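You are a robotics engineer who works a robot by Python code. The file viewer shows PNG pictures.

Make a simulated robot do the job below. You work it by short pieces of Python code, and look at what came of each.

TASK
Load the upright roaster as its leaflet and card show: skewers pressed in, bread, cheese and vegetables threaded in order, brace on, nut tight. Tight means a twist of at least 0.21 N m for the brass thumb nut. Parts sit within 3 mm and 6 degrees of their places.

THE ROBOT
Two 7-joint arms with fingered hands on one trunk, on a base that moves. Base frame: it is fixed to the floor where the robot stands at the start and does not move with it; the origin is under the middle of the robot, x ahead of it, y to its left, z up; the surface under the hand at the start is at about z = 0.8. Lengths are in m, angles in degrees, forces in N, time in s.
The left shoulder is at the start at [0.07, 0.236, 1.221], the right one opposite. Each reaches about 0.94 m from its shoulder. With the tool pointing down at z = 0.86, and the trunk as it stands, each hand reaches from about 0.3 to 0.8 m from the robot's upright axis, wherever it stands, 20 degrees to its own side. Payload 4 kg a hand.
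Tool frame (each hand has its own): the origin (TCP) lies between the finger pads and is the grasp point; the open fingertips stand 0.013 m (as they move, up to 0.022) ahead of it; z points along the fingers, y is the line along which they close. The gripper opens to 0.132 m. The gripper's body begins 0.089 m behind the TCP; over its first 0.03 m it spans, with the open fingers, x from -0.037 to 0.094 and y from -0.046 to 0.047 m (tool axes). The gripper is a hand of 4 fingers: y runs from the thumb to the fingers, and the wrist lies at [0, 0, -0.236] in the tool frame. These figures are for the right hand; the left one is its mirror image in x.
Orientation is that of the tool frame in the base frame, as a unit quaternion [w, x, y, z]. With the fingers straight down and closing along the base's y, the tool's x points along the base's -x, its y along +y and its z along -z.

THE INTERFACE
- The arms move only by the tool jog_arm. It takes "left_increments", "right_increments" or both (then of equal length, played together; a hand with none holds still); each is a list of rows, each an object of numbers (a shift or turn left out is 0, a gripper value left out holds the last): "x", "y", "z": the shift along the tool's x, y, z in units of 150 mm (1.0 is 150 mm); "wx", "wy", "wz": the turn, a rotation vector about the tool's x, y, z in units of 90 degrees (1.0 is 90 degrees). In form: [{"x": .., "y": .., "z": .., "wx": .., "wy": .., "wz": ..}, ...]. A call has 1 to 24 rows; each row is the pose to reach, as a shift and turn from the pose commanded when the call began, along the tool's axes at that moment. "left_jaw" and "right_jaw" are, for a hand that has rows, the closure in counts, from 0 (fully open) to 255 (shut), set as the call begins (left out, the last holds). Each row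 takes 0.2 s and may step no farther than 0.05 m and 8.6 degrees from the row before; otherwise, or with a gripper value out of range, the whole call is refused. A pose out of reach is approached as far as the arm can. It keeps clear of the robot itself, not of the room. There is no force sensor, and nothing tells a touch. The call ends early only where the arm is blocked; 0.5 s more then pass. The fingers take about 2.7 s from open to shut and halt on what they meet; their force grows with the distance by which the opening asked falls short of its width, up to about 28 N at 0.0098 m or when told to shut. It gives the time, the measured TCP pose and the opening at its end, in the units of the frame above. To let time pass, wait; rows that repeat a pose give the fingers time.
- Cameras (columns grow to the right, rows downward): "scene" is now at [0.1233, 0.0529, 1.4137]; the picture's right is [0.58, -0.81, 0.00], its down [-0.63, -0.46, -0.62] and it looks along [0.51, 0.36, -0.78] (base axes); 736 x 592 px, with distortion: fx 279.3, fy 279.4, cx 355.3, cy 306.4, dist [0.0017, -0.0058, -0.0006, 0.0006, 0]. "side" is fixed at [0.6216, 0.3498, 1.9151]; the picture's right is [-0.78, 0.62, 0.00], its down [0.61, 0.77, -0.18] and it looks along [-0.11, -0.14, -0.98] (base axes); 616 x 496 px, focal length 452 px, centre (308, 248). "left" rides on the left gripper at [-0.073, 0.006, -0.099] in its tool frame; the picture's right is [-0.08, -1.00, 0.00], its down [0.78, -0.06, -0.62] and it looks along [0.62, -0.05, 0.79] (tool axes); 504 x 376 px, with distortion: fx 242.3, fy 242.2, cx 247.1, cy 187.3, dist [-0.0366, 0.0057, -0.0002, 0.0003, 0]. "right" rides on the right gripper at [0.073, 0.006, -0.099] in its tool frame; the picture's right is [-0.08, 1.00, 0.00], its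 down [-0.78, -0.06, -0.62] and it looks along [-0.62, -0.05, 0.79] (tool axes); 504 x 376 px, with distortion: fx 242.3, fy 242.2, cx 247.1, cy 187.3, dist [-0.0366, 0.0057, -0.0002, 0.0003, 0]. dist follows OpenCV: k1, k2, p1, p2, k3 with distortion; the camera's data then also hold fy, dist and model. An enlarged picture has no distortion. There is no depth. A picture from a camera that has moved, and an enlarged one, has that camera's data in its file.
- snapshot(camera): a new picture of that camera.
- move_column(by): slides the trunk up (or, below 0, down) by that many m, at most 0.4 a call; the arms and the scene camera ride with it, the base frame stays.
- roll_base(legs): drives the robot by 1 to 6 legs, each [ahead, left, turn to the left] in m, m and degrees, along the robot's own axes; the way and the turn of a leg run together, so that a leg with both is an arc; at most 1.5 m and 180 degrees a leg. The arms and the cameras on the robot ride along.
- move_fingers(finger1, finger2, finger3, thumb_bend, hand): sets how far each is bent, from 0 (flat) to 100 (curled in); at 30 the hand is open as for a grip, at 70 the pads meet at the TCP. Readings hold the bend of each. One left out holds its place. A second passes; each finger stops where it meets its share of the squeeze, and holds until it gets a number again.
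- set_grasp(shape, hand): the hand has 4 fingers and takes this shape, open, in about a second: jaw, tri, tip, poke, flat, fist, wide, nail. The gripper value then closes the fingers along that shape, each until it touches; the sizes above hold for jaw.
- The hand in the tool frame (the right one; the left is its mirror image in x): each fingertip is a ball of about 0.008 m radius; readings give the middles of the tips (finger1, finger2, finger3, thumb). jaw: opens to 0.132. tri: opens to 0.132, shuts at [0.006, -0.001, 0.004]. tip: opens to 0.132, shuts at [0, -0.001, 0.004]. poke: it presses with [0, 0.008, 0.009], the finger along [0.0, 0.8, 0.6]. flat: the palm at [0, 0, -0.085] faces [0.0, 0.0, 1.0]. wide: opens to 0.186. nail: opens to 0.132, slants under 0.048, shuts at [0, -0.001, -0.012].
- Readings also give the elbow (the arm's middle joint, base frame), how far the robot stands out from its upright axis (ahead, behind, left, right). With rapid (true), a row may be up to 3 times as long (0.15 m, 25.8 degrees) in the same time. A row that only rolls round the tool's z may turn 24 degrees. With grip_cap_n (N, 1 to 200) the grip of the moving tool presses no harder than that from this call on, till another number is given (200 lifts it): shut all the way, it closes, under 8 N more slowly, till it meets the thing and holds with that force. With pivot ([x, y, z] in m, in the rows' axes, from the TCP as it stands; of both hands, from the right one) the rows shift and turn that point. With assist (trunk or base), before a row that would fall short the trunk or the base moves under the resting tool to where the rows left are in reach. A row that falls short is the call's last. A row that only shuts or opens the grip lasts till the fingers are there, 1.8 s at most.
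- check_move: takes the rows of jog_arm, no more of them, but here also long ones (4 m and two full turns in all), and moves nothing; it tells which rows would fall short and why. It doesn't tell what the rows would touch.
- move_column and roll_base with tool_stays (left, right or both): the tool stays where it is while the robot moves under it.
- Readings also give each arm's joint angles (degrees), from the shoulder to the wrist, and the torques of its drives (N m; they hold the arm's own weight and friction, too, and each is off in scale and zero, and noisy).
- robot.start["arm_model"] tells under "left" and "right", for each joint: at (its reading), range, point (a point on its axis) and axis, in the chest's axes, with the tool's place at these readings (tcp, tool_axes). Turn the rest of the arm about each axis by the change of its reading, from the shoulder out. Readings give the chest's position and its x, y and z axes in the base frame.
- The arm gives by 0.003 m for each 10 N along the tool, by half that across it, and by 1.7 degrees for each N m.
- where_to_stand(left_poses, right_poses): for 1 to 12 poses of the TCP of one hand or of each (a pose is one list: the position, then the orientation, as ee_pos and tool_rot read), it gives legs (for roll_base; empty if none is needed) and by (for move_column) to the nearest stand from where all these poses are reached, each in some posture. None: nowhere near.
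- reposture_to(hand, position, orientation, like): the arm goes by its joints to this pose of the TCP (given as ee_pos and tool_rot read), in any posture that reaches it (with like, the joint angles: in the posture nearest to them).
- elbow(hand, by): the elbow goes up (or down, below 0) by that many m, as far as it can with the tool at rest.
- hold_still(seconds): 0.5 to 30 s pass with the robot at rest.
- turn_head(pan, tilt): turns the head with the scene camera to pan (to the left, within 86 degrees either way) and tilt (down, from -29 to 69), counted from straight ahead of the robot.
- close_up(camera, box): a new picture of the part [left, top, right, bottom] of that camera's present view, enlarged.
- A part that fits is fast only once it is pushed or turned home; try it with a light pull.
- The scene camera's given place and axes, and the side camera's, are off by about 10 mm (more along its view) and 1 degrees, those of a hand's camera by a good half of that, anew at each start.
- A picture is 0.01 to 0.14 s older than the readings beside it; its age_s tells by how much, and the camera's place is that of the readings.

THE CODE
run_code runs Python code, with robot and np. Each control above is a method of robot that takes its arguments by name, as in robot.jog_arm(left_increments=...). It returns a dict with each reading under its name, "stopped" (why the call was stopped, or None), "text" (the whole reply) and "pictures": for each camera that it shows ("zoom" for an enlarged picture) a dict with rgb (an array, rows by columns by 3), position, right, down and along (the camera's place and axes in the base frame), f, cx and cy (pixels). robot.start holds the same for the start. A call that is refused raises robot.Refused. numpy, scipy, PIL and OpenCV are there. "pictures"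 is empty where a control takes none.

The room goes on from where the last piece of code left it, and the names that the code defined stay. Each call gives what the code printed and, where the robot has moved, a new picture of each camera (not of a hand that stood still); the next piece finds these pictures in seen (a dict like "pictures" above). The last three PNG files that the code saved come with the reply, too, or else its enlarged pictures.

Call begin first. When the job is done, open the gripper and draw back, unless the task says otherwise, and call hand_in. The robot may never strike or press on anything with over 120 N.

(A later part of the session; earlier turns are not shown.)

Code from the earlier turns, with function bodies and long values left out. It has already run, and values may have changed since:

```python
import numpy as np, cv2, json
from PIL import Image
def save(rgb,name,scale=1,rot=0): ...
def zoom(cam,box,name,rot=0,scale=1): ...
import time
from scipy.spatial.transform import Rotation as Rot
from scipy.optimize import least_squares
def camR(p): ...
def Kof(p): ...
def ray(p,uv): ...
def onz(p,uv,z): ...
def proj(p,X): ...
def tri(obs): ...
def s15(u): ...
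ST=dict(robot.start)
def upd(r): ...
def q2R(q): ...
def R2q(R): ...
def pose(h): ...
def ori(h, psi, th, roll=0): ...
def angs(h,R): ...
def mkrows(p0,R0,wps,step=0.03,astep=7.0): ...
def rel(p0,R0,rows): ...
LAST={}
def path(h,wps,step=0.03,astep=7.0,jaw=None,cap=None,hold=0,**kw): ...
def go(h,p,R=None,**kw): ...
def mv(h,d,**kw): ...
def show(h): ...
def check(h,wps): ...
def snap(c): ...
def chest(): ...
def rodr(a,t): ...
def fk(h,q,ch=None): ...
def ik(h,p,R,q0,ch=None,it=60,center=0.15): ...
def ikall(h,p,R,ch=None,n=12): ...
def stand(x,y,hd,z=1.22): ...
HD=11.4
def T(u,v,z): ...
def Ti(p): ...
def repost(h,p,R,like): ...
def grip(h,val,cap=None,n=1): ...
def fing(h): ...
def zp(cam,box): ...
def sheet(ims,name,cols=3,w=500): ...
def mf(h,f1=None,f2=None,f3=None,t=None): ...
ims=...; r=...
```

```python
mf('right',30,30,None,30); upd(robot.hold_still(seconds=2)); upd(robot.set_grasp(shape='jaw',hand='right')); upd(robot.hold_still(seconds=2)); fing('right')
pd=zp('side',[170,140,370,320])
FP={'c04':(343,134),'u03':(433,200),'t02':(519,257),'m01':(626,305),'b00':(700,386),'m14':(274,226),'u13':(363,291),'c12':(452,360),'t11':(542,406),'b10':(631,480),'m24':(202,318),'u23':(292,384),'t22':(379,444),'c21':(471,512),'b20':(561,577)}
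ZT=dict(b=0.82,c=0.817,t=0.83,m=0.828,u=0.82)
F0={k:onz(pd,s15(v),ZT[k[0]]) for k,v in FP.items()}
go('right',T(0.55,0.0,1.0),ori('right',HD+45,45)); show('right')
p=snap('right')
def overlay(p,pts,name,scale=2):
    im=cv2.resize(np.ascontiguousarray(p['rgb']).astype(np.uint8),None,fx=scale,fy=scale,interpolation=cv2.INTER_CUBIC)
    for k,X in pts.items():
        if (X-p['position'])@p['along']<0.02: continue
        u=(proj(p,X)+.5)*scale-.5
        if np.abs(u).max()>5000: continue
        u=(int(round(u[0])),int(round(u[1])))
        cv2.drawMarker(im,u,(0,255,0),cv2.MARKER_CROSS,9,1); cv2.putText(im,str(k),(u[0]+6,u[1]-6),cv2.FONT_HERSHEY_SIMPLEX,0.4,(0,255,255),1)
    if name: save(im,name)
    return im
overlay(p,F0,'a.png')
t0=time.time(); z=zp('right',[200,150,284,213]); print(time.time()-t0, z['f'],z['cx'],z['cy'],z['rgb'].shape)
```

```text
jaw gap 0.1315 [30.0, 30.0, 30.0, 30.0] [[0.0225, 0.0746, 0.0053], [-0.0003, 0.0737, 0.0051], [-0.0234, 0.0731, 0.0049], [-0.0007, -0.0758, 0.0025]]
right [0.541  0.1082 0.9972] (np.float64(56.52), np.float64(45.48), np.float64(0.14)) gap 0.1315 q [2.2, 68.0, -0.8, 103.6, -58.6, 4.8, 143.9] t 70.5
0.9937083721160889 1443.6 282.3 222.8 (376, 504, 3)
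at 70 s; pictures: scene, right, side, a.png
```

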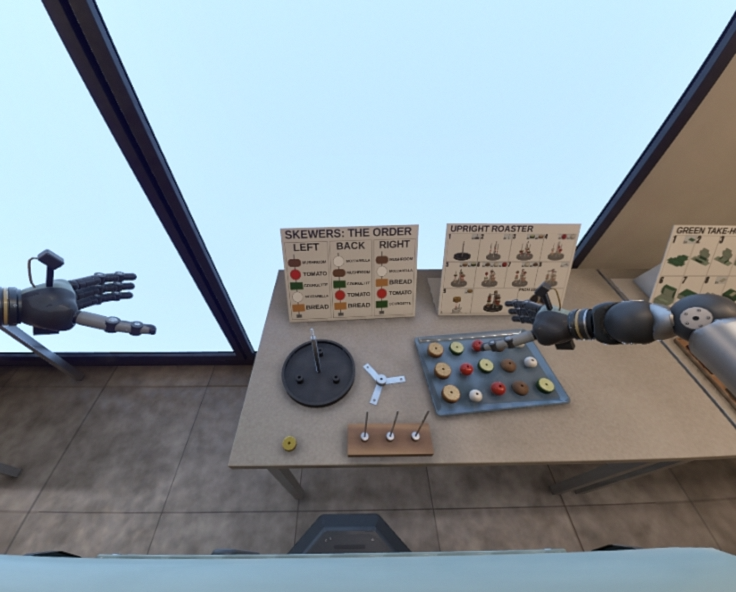

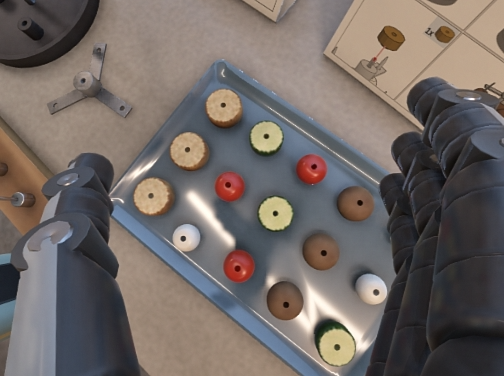

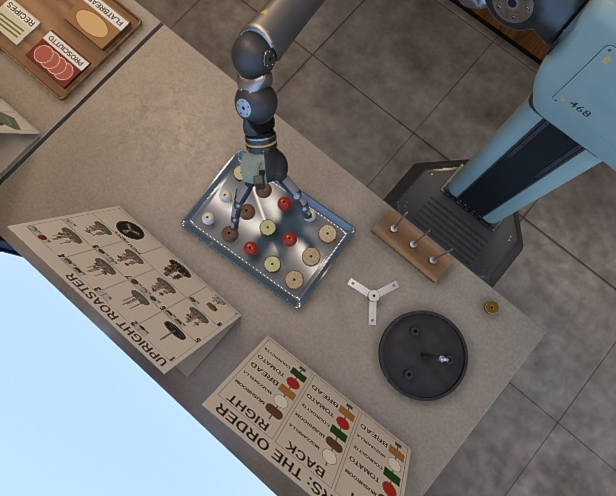

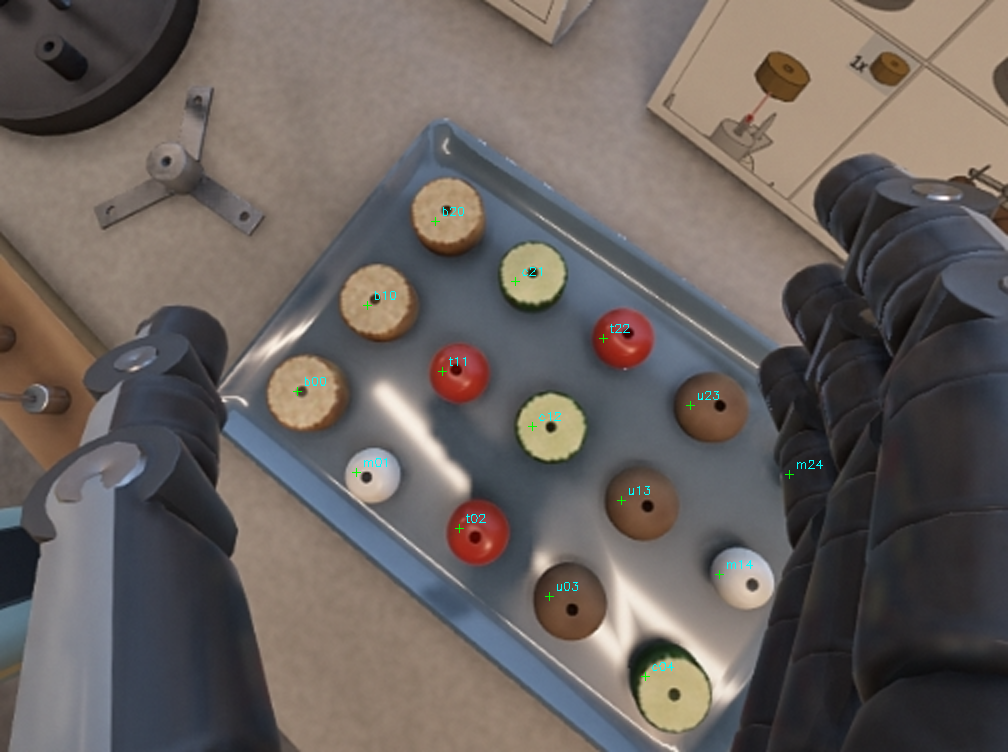

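```python
from scipy import ndimage as ndi
def hole(p,uv,rpx,search=None,up=6,ch=0):
    # dark round blob near uv; returns centre, radius, contrast
    img=np.asarray(p['rgb']).astype(np.float32)[...,ch]; H,W=img.shape
    search=search or 1.5*rpx
    w=int(search+3*rpx+2); x0,y0=int(round(uv[0]))-w,int(round(uv[1]))-w
    if x0<0 or y0<0 or x0+2*w+1>W or y0+2*w+1>H: return None
    c=img[y0:y0+2*w+1,x0:x0+2*w+1]
    up=max(1,min(up,int(round(16/rpx))))
    c=cv2.resize(c,None,fx=up,fy=up,interpolation=cv2.INTER_CUBIC); r=rpx*up
    d=ndi.gaussian_filter(np.log(c.clip(0)+15),1.3*r)-ndi.gaussian_filter(np.log(c.clip(0)+15),0.55*r)
    yy,xx=np.mgrid[:c.shape[0],:c.shape[1]]; cx=(uv[0]-x0+.5)*up-.5; cy=(uv[1]-y0+.5)*up-.5
    d[np.hypot(xx-cx,yy-cy)>search*up]=-9
    j,i=np.unravel_index(d.argmax(),d.shape); cen=np.array([i,j],float)
    cs=ndi.gaussian_filter(c,0.06*r)
    for it in range(3):
        an=np.linspace(0,2*np.pi,36,endpoint=False); rr=np.linspace(0.2*r,1.7*r,60); P=[];con=[]
        for a in an:
            pr=ndi.map_coordinates(cs,[cen[1]+rr*np.sin(a),cen[0]+rr*np.cos(a)],order=1,mode='nearest')
            g=np.gradient(pr); k=int(np.argmax(g[1:-1]))+1
            den=g[k-1]-2*g[k]+g[k+1]; off=0.5*(g[k-1]-g[k+1])/den if den<0 else 0
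            q=rr[k]+np.clip(off,-1,1)*(rr[1]-rr[0]); P.append(cen+q*np.array([np.cos(a),np.sin(a)])); con.append(pr[k:].max()-pr[:k].min())
        P=np.array(P,np.float32); m=np.ones(len(P),bool)
        for _ in range(3):
            (ex,ey),(a_,b_),an_=cv2.fitEllipse(P[m]); t=np.radians(an_); Q=(P-[ex,ey])@np.array([[np.cos(t),-np.sin(t)],[np.sin(t),np.cos(t)]])
            e=np.abs(np.hypot(Q[:,0]/max(a_/2,1e-3),Q[:,1]/max(b_/2,1e-3))-1); m=e<=max(np.percentile(e,75),0.05)
        cen=np.array([ex,ey])
        if not(0<ex<c.shape[1] and 0<ey<c.shape[0]): return None
    return dict(uv=(cen+.5)/up-.5+[x0,y0],a=max(a_,b_)/2/up,b=min(a_,b_)/2/up,con=float(np.median(con)),err=float(np.median(e)))
VIEWS=[]
def view(cam):
    p=dict(snap(cam)); p['cam']=cam; p['tool']=pose(cam) if cam in('left','right') else None; VIEWS.append(p); return p
p=view('right')
man={'b20':(446,211),'b10':(375,299),'b00':(302,391),'c21':(533,273),'t11':(456,370),'m01':(366,477),'t22':(627,333),'c12':(551,427),'t02':(475,537),'u23':(720,405),'u13':(647,506),'u03':(572,609),'m14':(752,584),'c04':(674,694)}
F1={}
for k,v in man.items():
    hres=hole(p,(v[0]/2-.25,v[1]/2-.25),2.7); F1[k]=onz(p,hres['uv'],ZT[k[0]]); print(k,hres['uv'],round(hres['a'],2),round(hres['b'],2),round(hres['con']),round(hres['err'],3),Ti(F1[k]))
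F1['m24']=F0['m24']+F1['m14']-F0['m14']
for (u,v,z,a,t) in [(0.55,-0.02,0.92,45,35),(0.60,0.04,0.95,85,55),(0.56,-0.08,0.96,85,20),(0.50,-0.03,0.95,10,25),(0.58,-0.06,0.93,0,55),(0.55,-0.05,0.93,45,5),(0.56,-0.02,1.0,115,35),(0.55,0.06,0.93,55,40)]:
    go('right',T(u,v,z),ori('right',HD+a,t),step=0.04); upd(robot.hold_still(seconds=0.5)); print(Ti(pose('right')[0]),angs('right',pose('right')[1]),ST['right_joint angles']); view('right')
sheet([overlay(p,F1,None,1) for p in VIEWS],'a.png')
```

```text
b20 [222.7449 104.6724] 2.58 2.35 137 0.01 [0.6195 0.1162 0.82  ]
b10 [187.033  149.2199] 2.65 2.48 129 0.015 [0.5449 0.11   0.82  ]
b00 [150.5077 195.3344] 2.78 2.57 121 0.017 [0.4704 0.1036 0.82  ]
c21 [265.8254 135.8601] 2.66 2.51 156 0.027 [0.6255 0.0462 0.817 ]
t11 [227.545  184.4626] 2.87 2.79 97 0.016 [0.5461 0.0377 0.83  ]
m01 [182.7489 238.1684] 2.82 2.73 173 0.016 [0.4626 0.0342 0.828 ]
t22 [313.577  166.2965] 2.87 2.54 113 0.034 [ 0.6312 -0.0246  0.83  ]
c12 [274.9912 213.068 ] 2.77 2.52 176 0.037 [ 0.5593 -0.0276  0.817 ]
t02 [237.0674 268.1232] 3.1 3.03 90 0.017 [ 0.4818 -0.0369  0.83  ]
u23 [359.5225 202.4173] 2.93 2.66 106 0.01 [ 0.6369 -0.0948  0.82  ]
u13 [323.2949 252.5861] 3.05 2.82 103 0.017 [ 0.5623 -0.1008  0.82  ]
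u03 [285.6116 304.3961] 3.08 2.83 95 0.016 [ 0.4877 -0.1071  0.82  ]
m14 [375.7556 292.0055] 3.22 2.97 156 0.02 [ 0.568  -0.1705  0.828 ]
c04 [336.6373 346.8232] 3.21 2.89 148 0.021 [ 0.4915 -0.1823  0.817 ]
[ 0.5488 -0.0175  0.9239] (np.float64(56.67), np.float64(34.63), np.float64(0.03)) [13.2, 64.4, -14.3, 95.5, -64.3, -3.3, 139.3]
[0.6018 0.0383 0.949 ] (np.float64(96.2), np.float64(55.28), np.float64(-0.14)) [70.0, 41.9, -82.3, 30.9, -84.7, 52.0, 77.3]
[ 0.5585 -0.0784  0.961 ] (np.float64(96.18), np.float64(19.9), np.float64(-0.07)) [83.6, 61.5, -93.7, 67.7, -76.1, 20.3, 101.8]
[ 0.5082 -0.0378  0.949 ] (np.float64(30.74), np.float64(24.74), np.float64(0.7)) [5.9, 57.3, 3.3, 109.9, -83.2, -27.4, 172.6]
[ 0.5807 -0.0599  0.9308] (np.float64(11.25), np.float64(54.83), np.float64(-0.5)) [-14.5, 37.6, 13.7, 110.0, -31.6, -33.3, 140.4]
[ 0.549  -0.0487  0.928 ] (np.float64(56.4), np.float64(5.02), np.float64(0.35)) [63.2, 59.9, -65.8, 83.6, -84.1, -11.3, 154.2]
[ 0.5591 -0.0219  0.9996] (np.float64(126.56), np.float64(34.86), np.float64(-0.37)) [99.1, 37.5, -138.9, 47.0, -75.9, 67.5, 67.2]
[0.551  0.0583 0.9314] (np.float64(66.62), np.float64(40.33), np.float64(-0.24)) [68.5, 74.9, -92.5, 101.8, -33.6, 11.2, 149.7]
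at 94 s; pictures: scene, right, side, a.png
```

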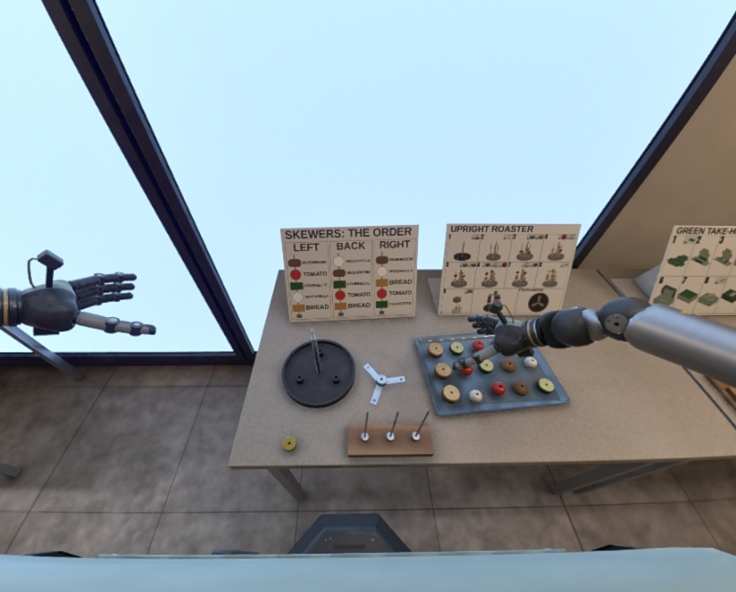

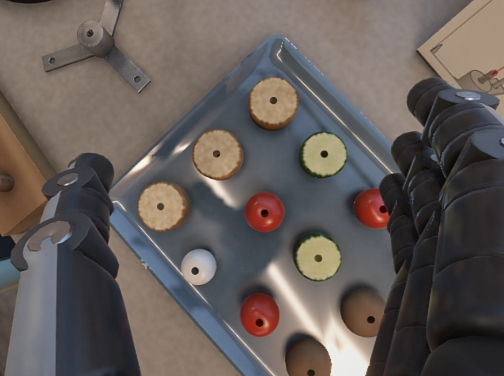

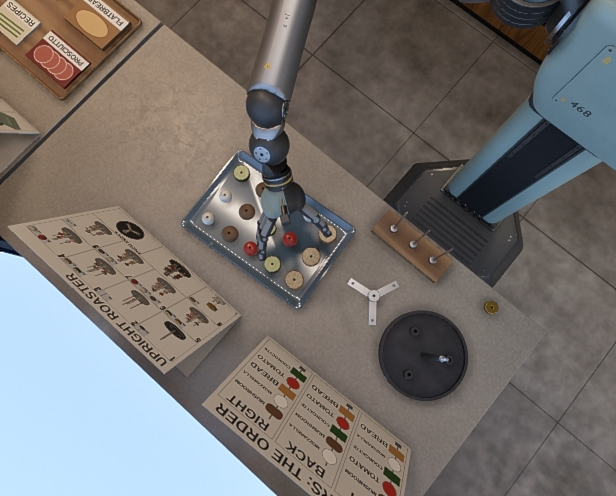

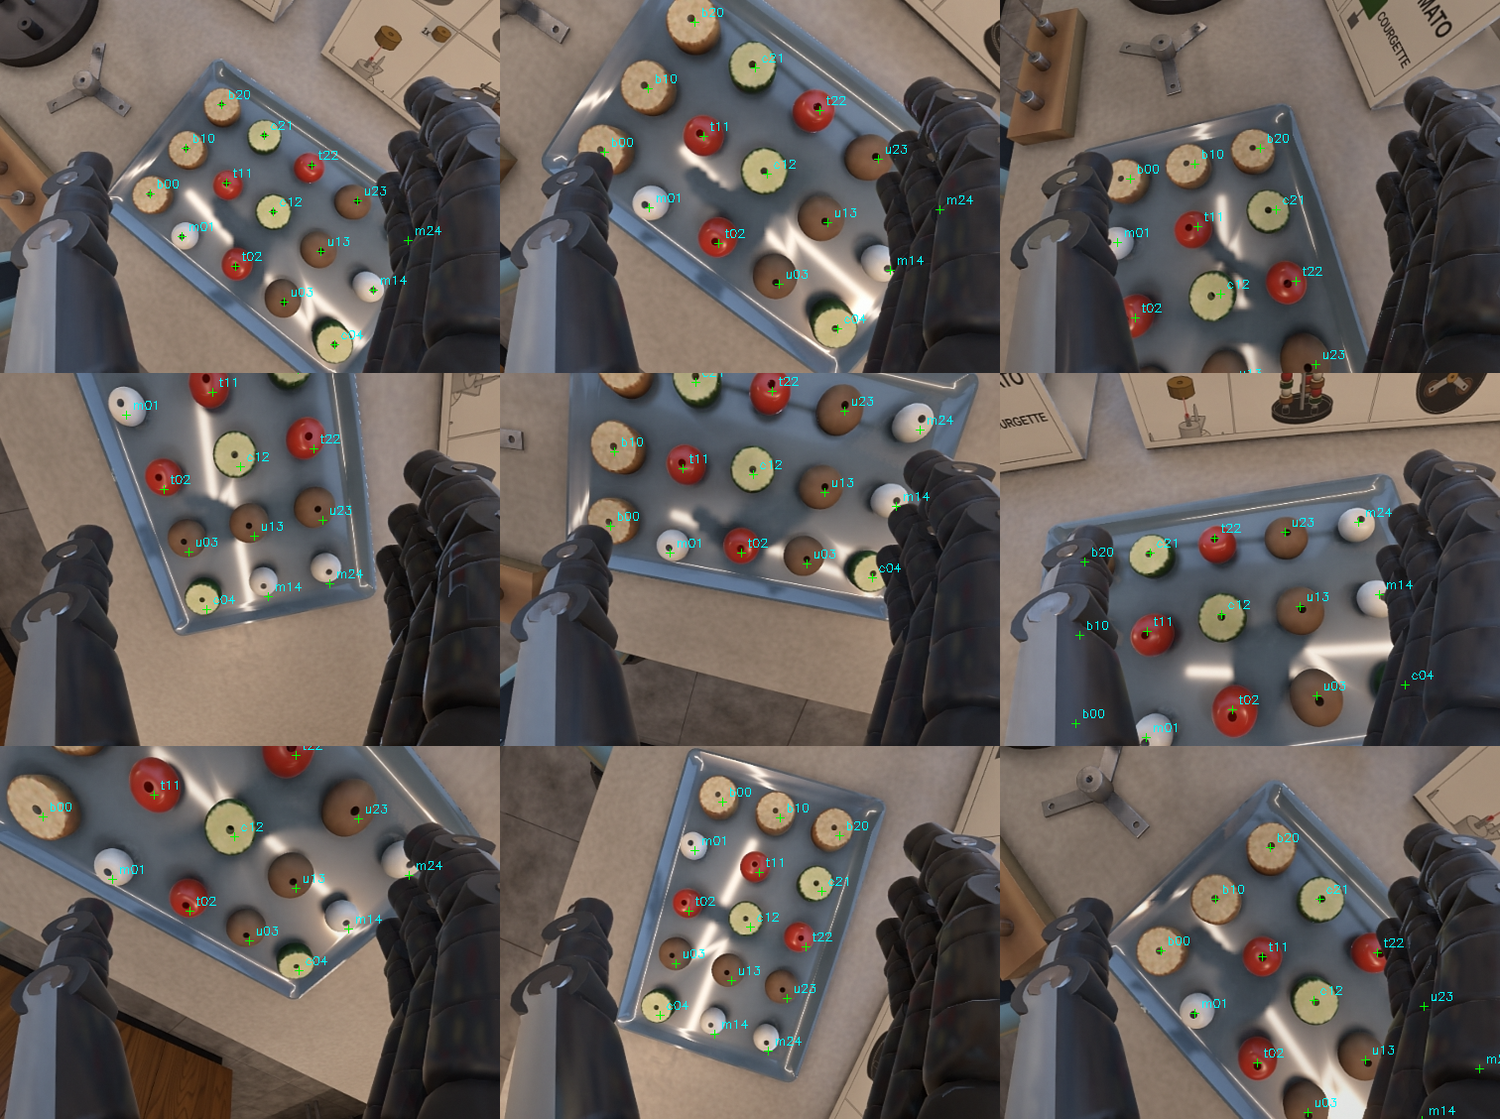

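```python
CAL={'right':np.zeros(6),'left':np.zeros(6),'scene':np.zeros(6),'side':np.zeros(6)}
def corr(p,d):
    R=camR(p); q=dict(p); q['position']=np.array(p['position'])+R@d[:3]; R2=R@Rot.from_rotvec(d[3:]).as_matrix()
    q['right'],q['down'],q['along']=R2[:,0],R2[:,1],R2[:,2]; return q
maskR=np.zeros((376,504),np.uint8)
cv2.fillPoly(maskR,[np.array([(0,215),(35,170),(85,143),(120,160),(128,270),(152,376),(0,376)]),np.array([(504,85),(430,68),(398,90),(372,180),(378,260),(352,376),(504,376)])],1)
def detect(p,F,mask,d,search=11,rad=0.0032):
    q=corr(p,d); out={}
    for k,X in F.items():
        dep=(X-q['position'])@q['along']
        if dep<0.05: continue
        uv=proj(q,X)
        if not(8<uv[0]<p['rgb'].shape[1]-8 and 8<uv[1]<p['rgb'].shape[0]-8) or (mask is not None and mask[int(uv[1]),int(uv[0])]): continue
        rp=rad*p['f']/dep; hh=hole(p,uv,rp,search)
        if hh and hh['con']>45 and hh['err']<0.06 and 0.7<hh['a']/rp<1.4: out[k]=hh['uv']
    return out
def bundle(views,F,d0,sp=0.0004,sr=0.0012,spx=0.25):
    ks=sorted({k for p in views for k in p['obs']}); n=len(views)
    def un(x): return x[:6],{k:x[6+3*i:9+3*i] for i,k in enumerate(ks)},x[6+3*len(ks):].reshape(n,6)
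    def res(x):
        d,P,E=un(x); r=[]
        for p,e in zip(views,E):
            if not p['obs']: continue
            q=corr(corr(p,d),e); kk=list(p['obs'])
            r.append(((np.atleast_2d(proj(q,np.array([P[k] for k in kk])))-np.array([p['obs'][k] for k in kk]))/spx).ravel())
        r.append((E/np.r_[[sp]*3,[sr]*3]).ravel()); r.append(d/np.r_[[0.008]*3,[0.015]*3]); r.append(np.concatenate([(P[k]-F[k])/0.03 for k in ks]))
        return np.concatenate(r)
    x0=np.r_[d0,np.concatenate([F[k] for k in ks]),np.zeros(6*n)]
    s=least_squares(res,x0,loss='soft_l1',x_scale=0.001); d,P,E=un(s.x)
    cov=np.linalg.inv(s.jac.T@s.jac)
    m=sum(2*len(p['obs']) for p in views)
    print('d mm/deg',d[:3]*1e3,np.degrees(d[3:]),'sd',np.sqrt(np.diag(cov))[:3]*1e3,np.degrees(np.sqrt(np.diag(cov))[3:6]),'px rms',np.sqrt(np.mean(s.fun[:m]**2))*spx,'med',np.median(np.abs(s.fun[:m]))*spx,'n',m//2)
    return d,P,E
d=np.zeros(6);F=dict(F1)
for se in (12,4,2):
    for p in VIEWS: p['obs']=detect(p,F,maskR,d,se)
    d,P,E=bundle(VIEWS,F,d); F.update(P)
print(np.c_[E[:,:3]*1e3,np.degrees(E[:,3:])])
for k in F: print(k,Ti(F[k]))
```

```text
d mm/deg [-0.5452  7.0301 13.9143] [-0.0587 -0.1514  0.02  ] sd [0.5191 0.5416 0.7102] [0.1238 0.0957 0.1596] px rms 0.059642384892586595 med 0.04441314098680493 n 91
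d mm/deg [-0.4605  7.0956 13.8795] [-0.0462 -0.1781  0.0375] sd [0.5142 0.5337 0.7063] [0.122  0.093  0.1544] px rms 0.06038768098950651 med 0.04419304027511828 n 94
d mm/deg [-0.4863  7.1061 13.8795] [-0.0427 -0.1723  0.0364] sd [0.5138 0.5361 0.7054] [0.1225 0.0929 0.1546] px rms 0.060018695425815526 med 0.04467681419134806 n 93
[[-0.6765 -0.2142  0.0003  0.0291 -0.0522  0.0549]
 [ 0.9338  0.0176 -1.2489  0.0222  0.0282 -0.0495]
 [ 0.2055 -0.2316  0.3661  0.0246  0.0314  0.0043]
 [-0.6081  0.2917 -0.9687 -0.0265 -0.0374 -0.0536]
 [ 0.5927 -0.3288  0.2582  0.0116  0.036  -0.0052]
 [-0.1428  0.0758 -0.1448 -0.0159 -0.0165  0.0271]
 [-0.2693 -0.1396  0.2413 -0.0002 -0.0324  0.0324]
 [ 0.1226  0.0952 -0.1254 -0.0011  0.0333  0.0062]
 [ 0.0362  0.9395  0.584  -0.0519  0.0022 -0.0209]]
b20 [0.6088 0.1065 0.8243]
b10 [0.5389 0.1008 0.8242]
b00 [0.4691 0.0951 0.8243]
c21 [0.6142 0.0406 0.822 ]
t11 [0.5401 0.0328 0.8341]
m01 [0.4612 0.0303 0.8302]
t22 [ 0.6195 -0.0254  0.8343]
c12 [ 0.5524 -0.0282  0.8222]
t02 [ 0.4799 -0.0368  0.8342]
u23 [ 0.6248 -0.0911  0.8247]
u13 [ 0.555  -0.0969  0.8242]
u03 [ 0.4851 -0.1026  0.8237]
m14 [ 0.5605 -0.1623  0.8304]
c04 [ 0.4887 -0.1726  0.822 ]
m24 [ 0.63   -0.1567  0.8309]
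at 94 s; pictures: none, as the robot has not moved
```

```python
CAL['right']=d.copy(); FOOD=dict(F)
def csnap(c): return corr(snap(c),CAL[c])
def czoom(c,box): return corr(zp(c,box),CAL[c])
def tips(h):
    p,R=pose(h); return p+np.array(ST[h+'_fingertips'])@R.T
def drawball(im,p,X,r,scale,col):
    v=X-p['position']; L=np.linalg.norm(v); v/=L; a=np.cross(v,[0.3,0.5,0.8]); a/=np.linalg.norm(a); b=np.cross(v,a)
    t=np.linspace(0,2*np.pi,60); C=X-v*r*r/L+r*np.sqrt(1-(r/L)**2)*(np.outer(np.cos(t),a)+np.outer(np.sin(t),b))
    uv=(proj(p,C)+.5)*scale-.5; cv2.polylines(im,[np.round(uv*8).astype(np.int32)],True,col,1,cv2.LINE_AA,3)
upd(robot.set_grasp(shape='tip',hand='right')); grip('right',160,n=3); upd(robot.hold_still(seconds=1.5)); fing('right')
p0=zp('right',[130,60,400,260]); p=corr(p0,CAL['right']); im=overlay(p,{},None,2)
for X in tips('right'): drawball(im,p,X,0.008,2,(0,255,0)); drawball(im,p0,X,0.008,2,(255,0,0))
save(im,'a.png')
pt,Rt=pose('right'); print('cam in tool',Rt.T@(p['position']-pt),Rt.T@(p0['position']-pt))
```

```text
tip gap 0.05 [3.0, 55.0, 2.0, 55.0] [[0.0243, 0.0991, -0.0086], [0.0006, 0.0318, 0.005], [-0.0229, 0.1014, -0.0115], [-0.0003, -0.0353, 0.0027]]
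cam in tool [ 0.0608  0.0027 -0.0915] [ 0.0749  0.0043 -0.098 ]
at 99 s; pictures: scene, right, side, a.png
```

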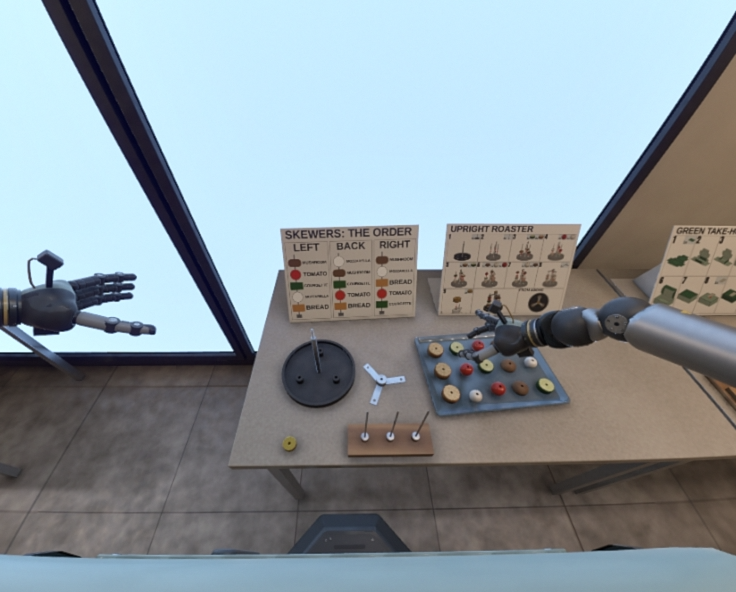

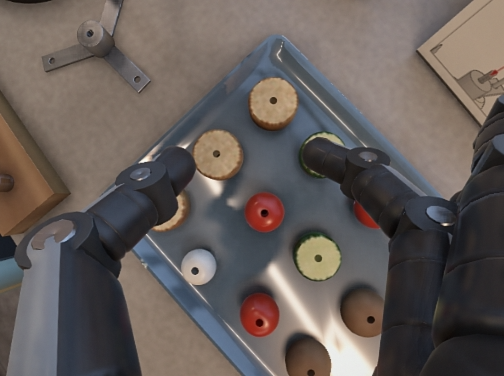

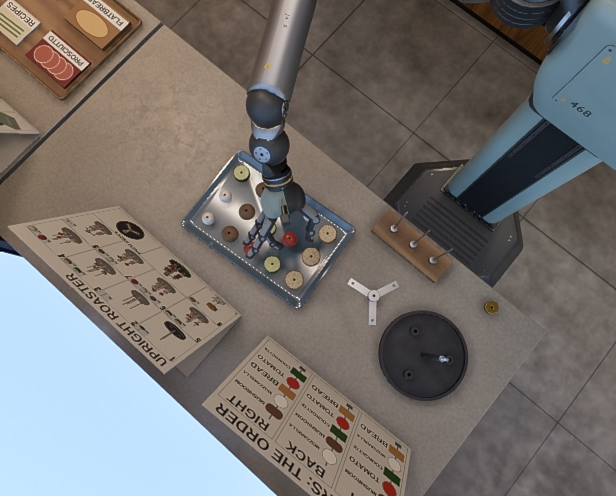

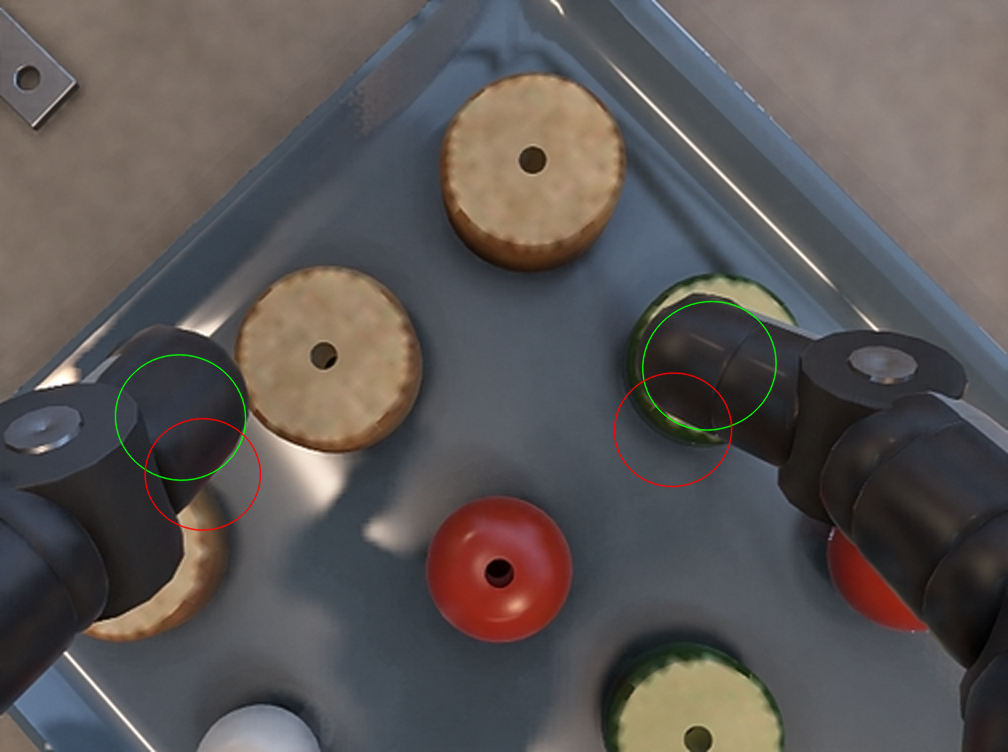

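```python
def intool(p,uv,h,axis,val):
    o,v=ray(p,uv); pt,Rt=pose(h); o=Rt.T@(o-pt); v=Rt.T@v; return o+v*(val-o[axis])/v[axis]
p=csnap('right')
for n,uv,x in [('tPIP',(50,235),0.013),('tDIP',(140,174),0.012),('fDIP',(368,157),0.010),('fPIP',(441,215),0.011)]: print(n,intool(p,uv,'right',0,x))
upd(robot.set_grasp(shape='jaw',hand='right'))
def goto(h,p,R=None,tol=0.0006,**kw):
    ok=go(h,p,R,**kw)
    for i in range(2):
        pp,RR=pose(h)
        if ok and (np.linalg.norm(pp-p)>tol or (R is not None and np.degrees(np.linalg.norm(Rot.from_matrix(RR.T@R).as_rotvec()))>0.35)): ok=go(h,p,R)
    return ok
ims=[]
for (u,v,z,a,t) in [(0.53,0.10,1.07,70,50),(0.45,0.30,1.07,70,40),(0.55,0.42,1.07,85,36),(0.47,0.47,1.08,45,45)]:
    go('right',T(u,v,z),ori('right',HD+a,t),step=0.04); upd(robot.hold_still(seconds=0.5)); print(Ti(pose('right')[0]),angs('right',pose('right')[1]),ST['right_joint angles']); ims.append(view('right')['rgb'])
    VIEWS[-1]['zoom']=zp('right',[110,0,400,216]); VIEWS[-1]['zoom2']=zp('right',[110,160,400,376])
sheet(ims,'a.png',2,756)
```

```text
tPIP [ 0.013  -0.0579 -0.0469]
tDIP [ 0.012  -0.0421 -0.017 ]
fDIP [ 0.01    0.0444 -0.0127]
fPIP [ 0.011   0.0514 -0.0455]
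[0.5283 0.1006 1.0722] (np.float64(81.12), np.float64(49.74), np.float64(0.26)) [76.9, 80.5, -84.5, 109.3, -43.7, 26.9, 146.6]
[0.4498 0.2925 1.0688] (np.float64(81.81), np.float64(40.91), np.float64(0.15)) [40.0, 46.5, -30.4, 132.2, -82.9, -9.8, 172.6]
[0.5553 0.4242 1.0706] (np.float64(96.0), np.float64(35.8), np.float64(-0.11)) [72.2, 25.6, -64.5, 95.4, -74.7, -2.1, 158.4]
[0.5283 0.438  1.0727] (np.float64(83.53), np.float64(39.01), np.float64(0.55)) [57.8, 21.5, -48.5, 107.6, -83.5, -21.7, 172.9]
at 108 s; pictures: scene, right, side, a.png
```

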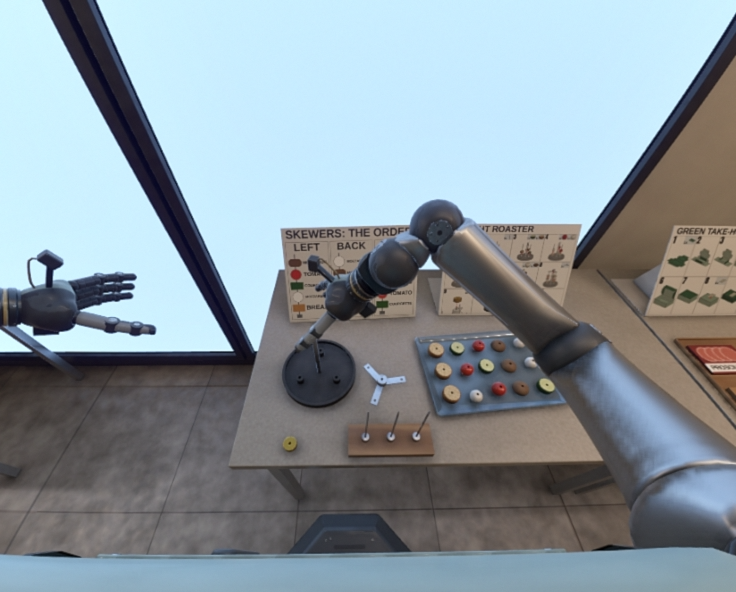

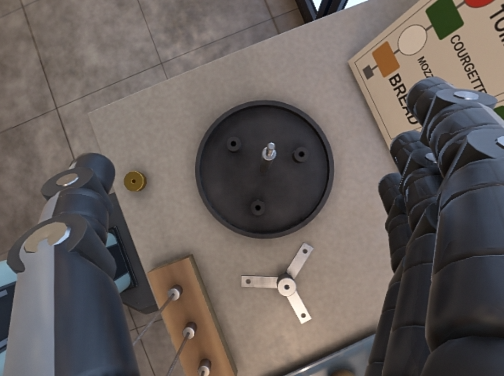

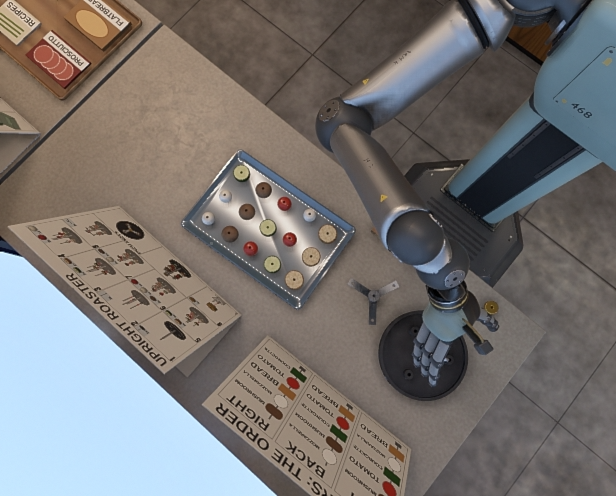

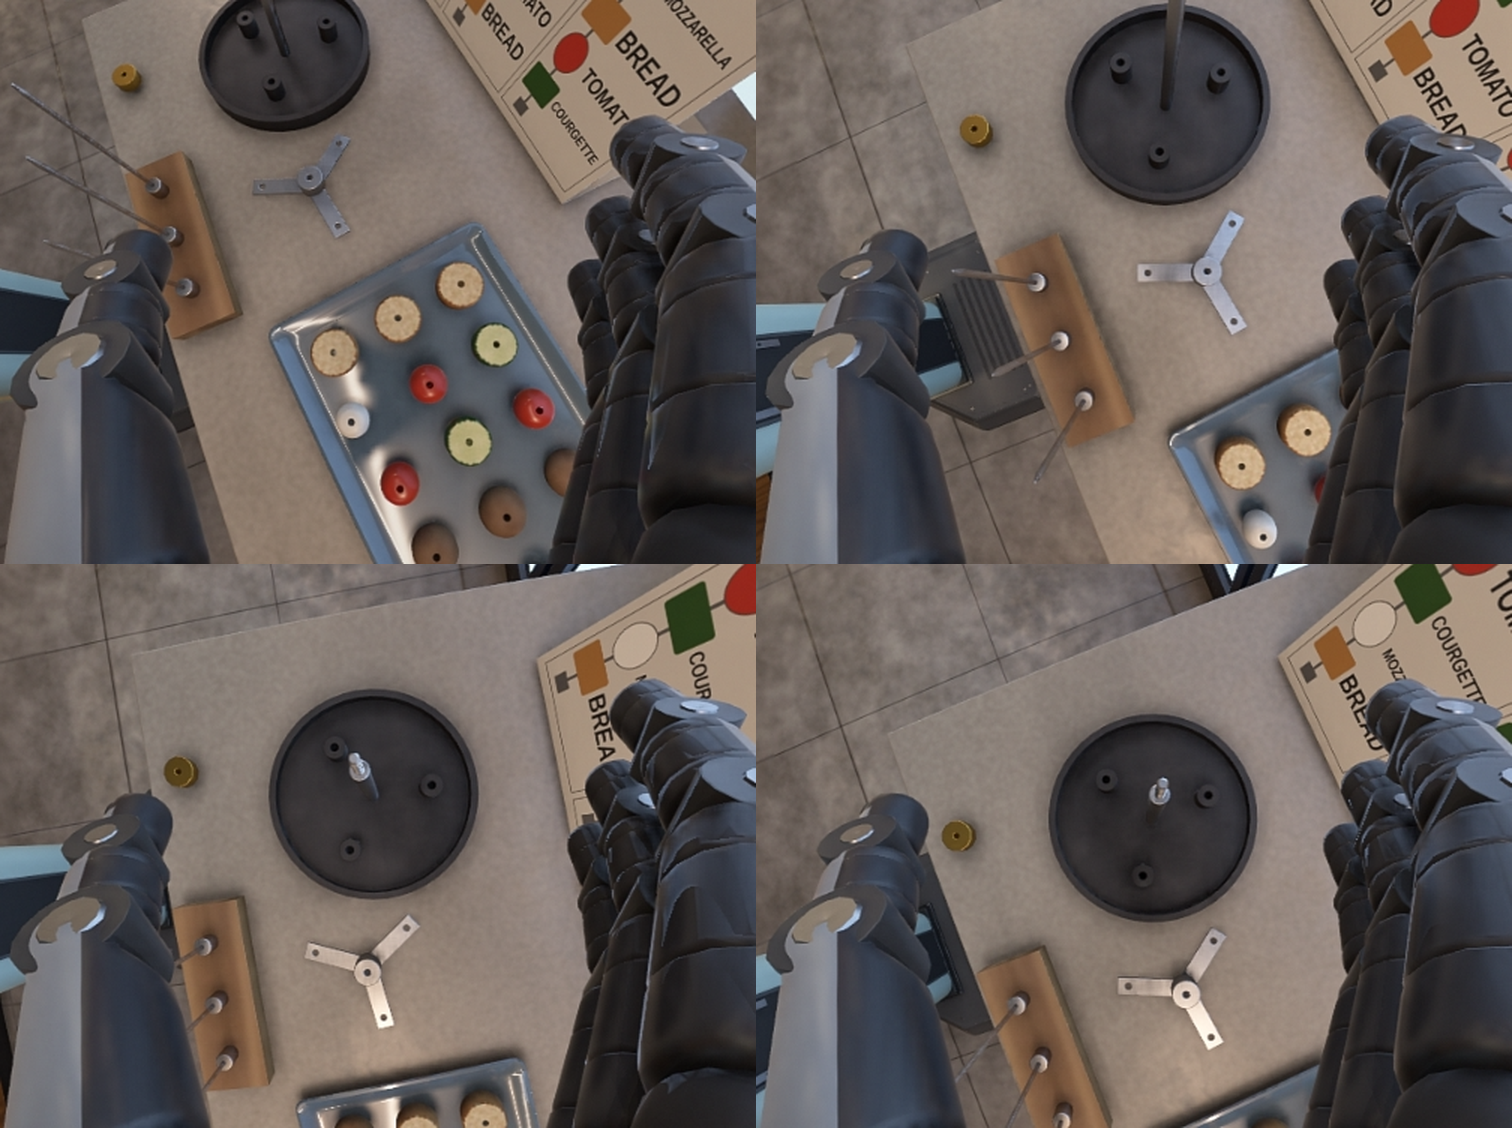

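```python
print([l for l in LAST['r']['text'].split('\n') if 'short' in l or 'limit' in l or 'allow' in l])
nm=['nut','sockL','sockB','sockR','hub','bh1','bh2','bh3']
M=[[(124,74),(246,18),(328,24),(272,83),(310,177),(342,144),(339,227),(263,187)],
[(974,128),(1119,63),(1220,75),(1159,152),(1207,271),(1232,224),(1234,322),(1148,273)],
[(178,771),(334,747),(432,785),(349,849),(367,972),(406,927),(383,1017),(315,952)],
[(957,835),(1106,779),(1208,795),(1143,875),(1186,995),(1213,941),(1211,1037),(1130,986)]]
PT={}
for i,k in enumerate(nm):
    X,e=tri([(corr(VIEWS[9+j],CAL['right']),s15((M[j][i][0]-756*(j%2),M[j][i][1]-564*(j//2)))) for j in range(4)]); PT[k]=X; print(k,Ti(X),np.array(e)*1e3)
def detect(p,F,mask,d,search=11,rad=0.003,mincon=12):
    q=corr(p,d); out={}
    for k,X in F.items():
        dep=(X-q['position'])@q['along']
        if dep<0.05: continue
        uv=proj(q,X)
        if not(8<uv[0]<p['rgb'].shape[1]-8 and 8<uv[1]<p['rgb'].shape[0]-8) or (mask is not None and mask[int(uv[1]),int(uv[0])]): continue
        rp=rad*p['f']/dep
        try: hh=hole(p,uv,rp,search)
        except Exception: hh=None
        if hh and hh['con']>(45 if k in FOOD else mincon) and hh['err']<0.07 and 0.7<hh['a']/rp<1.45 and np.linalg.norm(hh['uv']-uv)<search+1: out[k]=hh['uv']
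    return out
ALL={**FOOD,**PT}
def obs_full(p,F,mask,d,search):
    o=detect(p,F,mask,d,search)
    for zk in ('zoom','zoom2'):
        if zk in p:
            z=p[zk]; oz=detect(z,{k:X for k,X in F.items()},None,d,search*z['f']/p['f'])
            for k,uv in oz.items():
                oo,v=ray(z,uv); u=proj(p,oo+v*0.3)
                if mask is not None and 0<=u[1]<mask.shape[0] and 0<=u[0]<mask.shape[1] and mask[int(u[1]),int(u[0])]: continue
                if k in o: DIFF.append(u-o[k])
                o[k]=u
    return o
DIFF=[]
for p in VIEWS[9:]: p['obs']=obs_full(p,ALL,maskR,CAL['right'],2.5); print(list(p['obs']))
print('zoom-full',np.mean(DIFF,0),np.std(DIFF,0))
d,P,E=bundle(VIEWS,ALL,CAL['right'],sp=0.0006)
print(np.c_[E[:,:3]*1e3,np.degrees(E[:,3:])])
for k in P: print(k,Ti(P[k]))
```

```text
['right hand out of reach, approached as far as the arm can: row 3 (row 3: joint 5, 7 at its end (1 is at the shoulder); short by 0.017 m and 7.0 degrees)', "right joints allow a turn about the tool's z of: [0.0, -360.0]"]
nut [0.3544 0.511  0.8175] [1.2721 0.6468 0.1772 1.2909]
sockL [0.5188 0.5044 0.8284] [0.2689 1.2472 0.1129 1.0614]
sockB [0.606  0.4533 0.8248] [0.3919 0.8851 0.3197 0.73  ]
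sockR [0.5178 0.4044 0.8264] [0.9134 0.2261 0.7491 1.5431]
hub [0.5148 0.2786 0.8204] [0.1886 0.4879 0.7849 1.1761]
bh1 [0.5615 0.313  0.8011] [1.7819 0.5075 1.3581 1.1055]
bh2 [0.5221 0.2203 0.8014] [0.2111 0.2315 0.8544 1.1114]
bh3 [0.4618 0.3005 0.8027] [1.0618 0.4745 1.2028 2.3518]
['b20', 'b10', 'b00', 'c21', 't11', 'm01', 't22', 'c12', 't02', 'u13', 'nut', 'sockL', 'sockB', 'sockR', 'hub', 'bh1', 'bh2', 'bh3']
['b10', 'b00', 'm01', 'nut', 'sockL', 'sockB', 'sockR', 'hub', 'bh1', 'bh2', 'bh3']
['nut', 'sockL', 'sockB', 'sockR', 'hub', 'bh1', 'bh2', 'bh3']
['nut', 'sockL', 'sockB', 'sockR', 'hub', 'bh1', 'bh2', 'bh3']
zoom-full [0.1407 0.0555] [0.1027 0.1074]
d mm/deg [-0.5244  6.8804 13.5701] [-0.1271 -0.1531  0.1765] sd [0.5736 0.524  0.8811] [0.0904 0.0805 0.0824] px rms 0.050402664336051894 med 0.033178463078328946 n 138
[[-0.8709 -0.4879  0.0825  0.0268 -0.0234  0.0502]
 [ 0.8853 -0.046  -1.1869  0.0294  0.0137 -0.052 ]
 [ 0.415  -0.3696  0.6706  0.0164  0.0253  0.0007]
 [-0.985   0.3919 -1.0977 -0.0168 -0.0243 -0.0467]
 [ 0.4351 -0.3544  0.2882  0.0062  0.0154 -0.0035]
 [-0.0706  0.0627 -0.0941 -0.0031 -0.0004  0.0225]
 [-0.5095 -0.1157  0.269  -0.0029 -0.0421  0.0363]
 [ 0.1072 -0.0365 -0.1581  0.01    0.0107  0.0004]
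 [ 0.0636  0.7683  0.8979 -0.0249  0.0036 -0.008 ]
 [ 0.4426  0.2307 -0.0944 -0.0243  0.0396  0.0241]
 [ 0.0275  0.1638 -0.0596 -0.0237  0.0076 -0.0241]
 [ 0.0474  0.1918 -0.309  -0.0146 -0.001  -0.014 ]
 [-0.3912 -0.2072  0.263   0.0215 -0.0292  0.0114]]
b00 [0.4692 0.0954 0.8241]
b10 [0.5392 0.1009 0.8241]
b20 [0.6091 0.1064 0.8243]
bh1 [0.5608 0.313  0.803 ]
bh2 [0.5218 0.2205 0.8025]
bh3 [0.4612 0.3006 0.8027]
c04 [ 0.4882 -0.1727  0.8222]
c12 [ 0.5523 -0.0282  0.8221]
c21 [0.6143 0.0405 0.822 ]
hub [0.5146 0.278  0.8198]
m01 [0.4612 0.0306 0.83  ]
m14 [ 0.5601 -0.1626  0.8304]
m24 [ 0.63   -0.1573  0.8304]
nut [0.3542 0.5109 0.8169]
sockB [0.6057 0.4528 0.8284]
sockL [0.5194 0.5039 0.8286]
sockR [0.5181 0.4036 0.8284]
t02 [ 0.4797 -0.0366  0.834 ]
t11 [0.5402 0.033  0.8341]
t22 [ 0.6195 -0.0255  0.8342]
u03 [ 0.4848 -0.1026  0.8237]
u13 [ 0.5548 -0.097   0.8241]
u23 [ 0.6248 -0.0914  0.8243]
at 108 s; pictures: none, as the robot has not moved
```

```python
CAL['right']=d.copy(); FOOD={k:P[k] for k in FOOD}; PT={k:P[k] for k in PT}; ALL={**FOOD,**PT}
_path=path
def path(h,wps,step=0.03,astep=7.0,jaw=None,cap=None,hold=0,**kw):
    p0,R0=pose(h); rows=mkrows(p0,R0,wps,step,astep); rows+= [rows[-1]]*hold
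    while rows:
        ch,rows=rows[:20],rows[20:]
        a={h+'_increments':rel(p0,R0,ch)}
        if jaw is not None: a[h+'_jaw']=jaw
        if cap is not None: a['grip_cap_n']=cap
        r=upd(robot.jog_arm(**a,**kw)); LAST['r']=r
        bad=[l for l in r['text'].split('\n') if 'short' in l or 'out of reach' in l or 'blocked' in l]
        if r.get('stopped') or bad: print('!!',bad); return False
        p0,R0=ch[-1]
    return True
path('right',[(T(0.52,0.3,1.09),ori('right',HD+85,50)),(T(0.42,-0.22,1.06),ori('right',HD+45,55))],step=0.045); show('right')
FIX={}
def pnp(pics,F,d0,search,mask=None,rounds=3,rad=0.003):
    d=d0.copy()
    for it in range(rounds):
        ob=[detect(z,F,mask,d,search*z['f']/1000 if it==0 else max(2,0.15*search*z['f']/1000),rad) for z in pics]
        def res(x): return np.concatenate([((np.atleast_2d(proj(corr(z,x),np.array([F[k] for k in o])))-np.array(list(o.values())))/z['f']/0.0003).ravel() for z,o in zip(pics,ob) if o]+[x/np.r_[[0.015]*3,[0.02]*3]])
        s=least_squares(res,d,loss='soft_l1',x_scale=0.001); d=s.x
    print('n',sum(map(len,ob)),'d',d[:3]*1e3,np.degrees(d[3:]),'rms mrad',np.sqrt(np.mean(s.fun[:-6]**2))*0.3,[list(o) for o in ob])
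    return d
def rough(z,pairs,F):
    s=least_squares(lambda x: np.r_[np.concatenate([(proj(corr(z,x),F[k])-np.array(uv))/z['f']/0.001 for k,uv in pairs.items()]),x/np.r_[[0.015]*3,[0.02]*3]],np.zeros(6),x_scale=0.001); return s.x
zs=[zp('side',[170,140,370,320]),zp('side',[340,200,520,410])]
d0=rough(zs[0],{k:s15(v) for k,v in FP.items()},ALL)
CAL['side']=pnp(zs,ALL,d0,4)
sc=snap('scene'); d0=rough(sc,{'nut':(289,441),'b20':(435,348),'b00':(450,393),'c04':(546,385),'m24':(519,341),'hub':(383,378)},ALL)
zc=[zp('scene',[410,320,580,420]),zp('scene',[270,330,440,460])]
CAL['scene']=pnp(zc,ALL,d0,6)
overlay(corr(zc[1],CAL['scene']),ALL,'a.png',1.5); overlay(corr(zs[1],CAL['side']),ALL,'b.png',1.5);
```

```text
right [ 0.4468 -0.1295  1.0576] (np.float64(56.02), np.float64(55.1), np.float64(-0.11)) gap 0.1313 q [33.3, 110.0, -76.8, 89.8, 4.1, 55.3, 157.3] t 112.6
n 28 d [-0.7394  1.2558  4.1153] [ 0.4093 -0.3941  0.0776] rms mrad 0.12840008802361333 [['b20', 'b10', 'b00', 'c21', 't11', 'm01', 't22', 'c12', 't02', 'u23', 'u13', 'u03', 'm14', 'c04', 'm24', 'hub', 'bh2'], ['b10', 'b00', 'm01', 'nut', 'sockL', 'sockB', 'sockR', 'hub', 'bh1', 'bh2', 'bh3']]
n 24 d [ 4.9751  5.0166 -2.3534] [0.2966 1.023  0.195 ] rms mrad 0.23856423990101072 [['b20', 'b10', 'b00', 'c21', 't11', 'm01', 't22', 'c12', 't02', 'u23', 'u13', 'u03', 'm14', 'c04', 'm24'], ['b20', 'nut', 'sockL', 'sockB', 'sockR', 'hub', 'bh1', 'bh2', 'bh3']]
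at 113 s; pictures: scene, right, side, a.png, b.png
```

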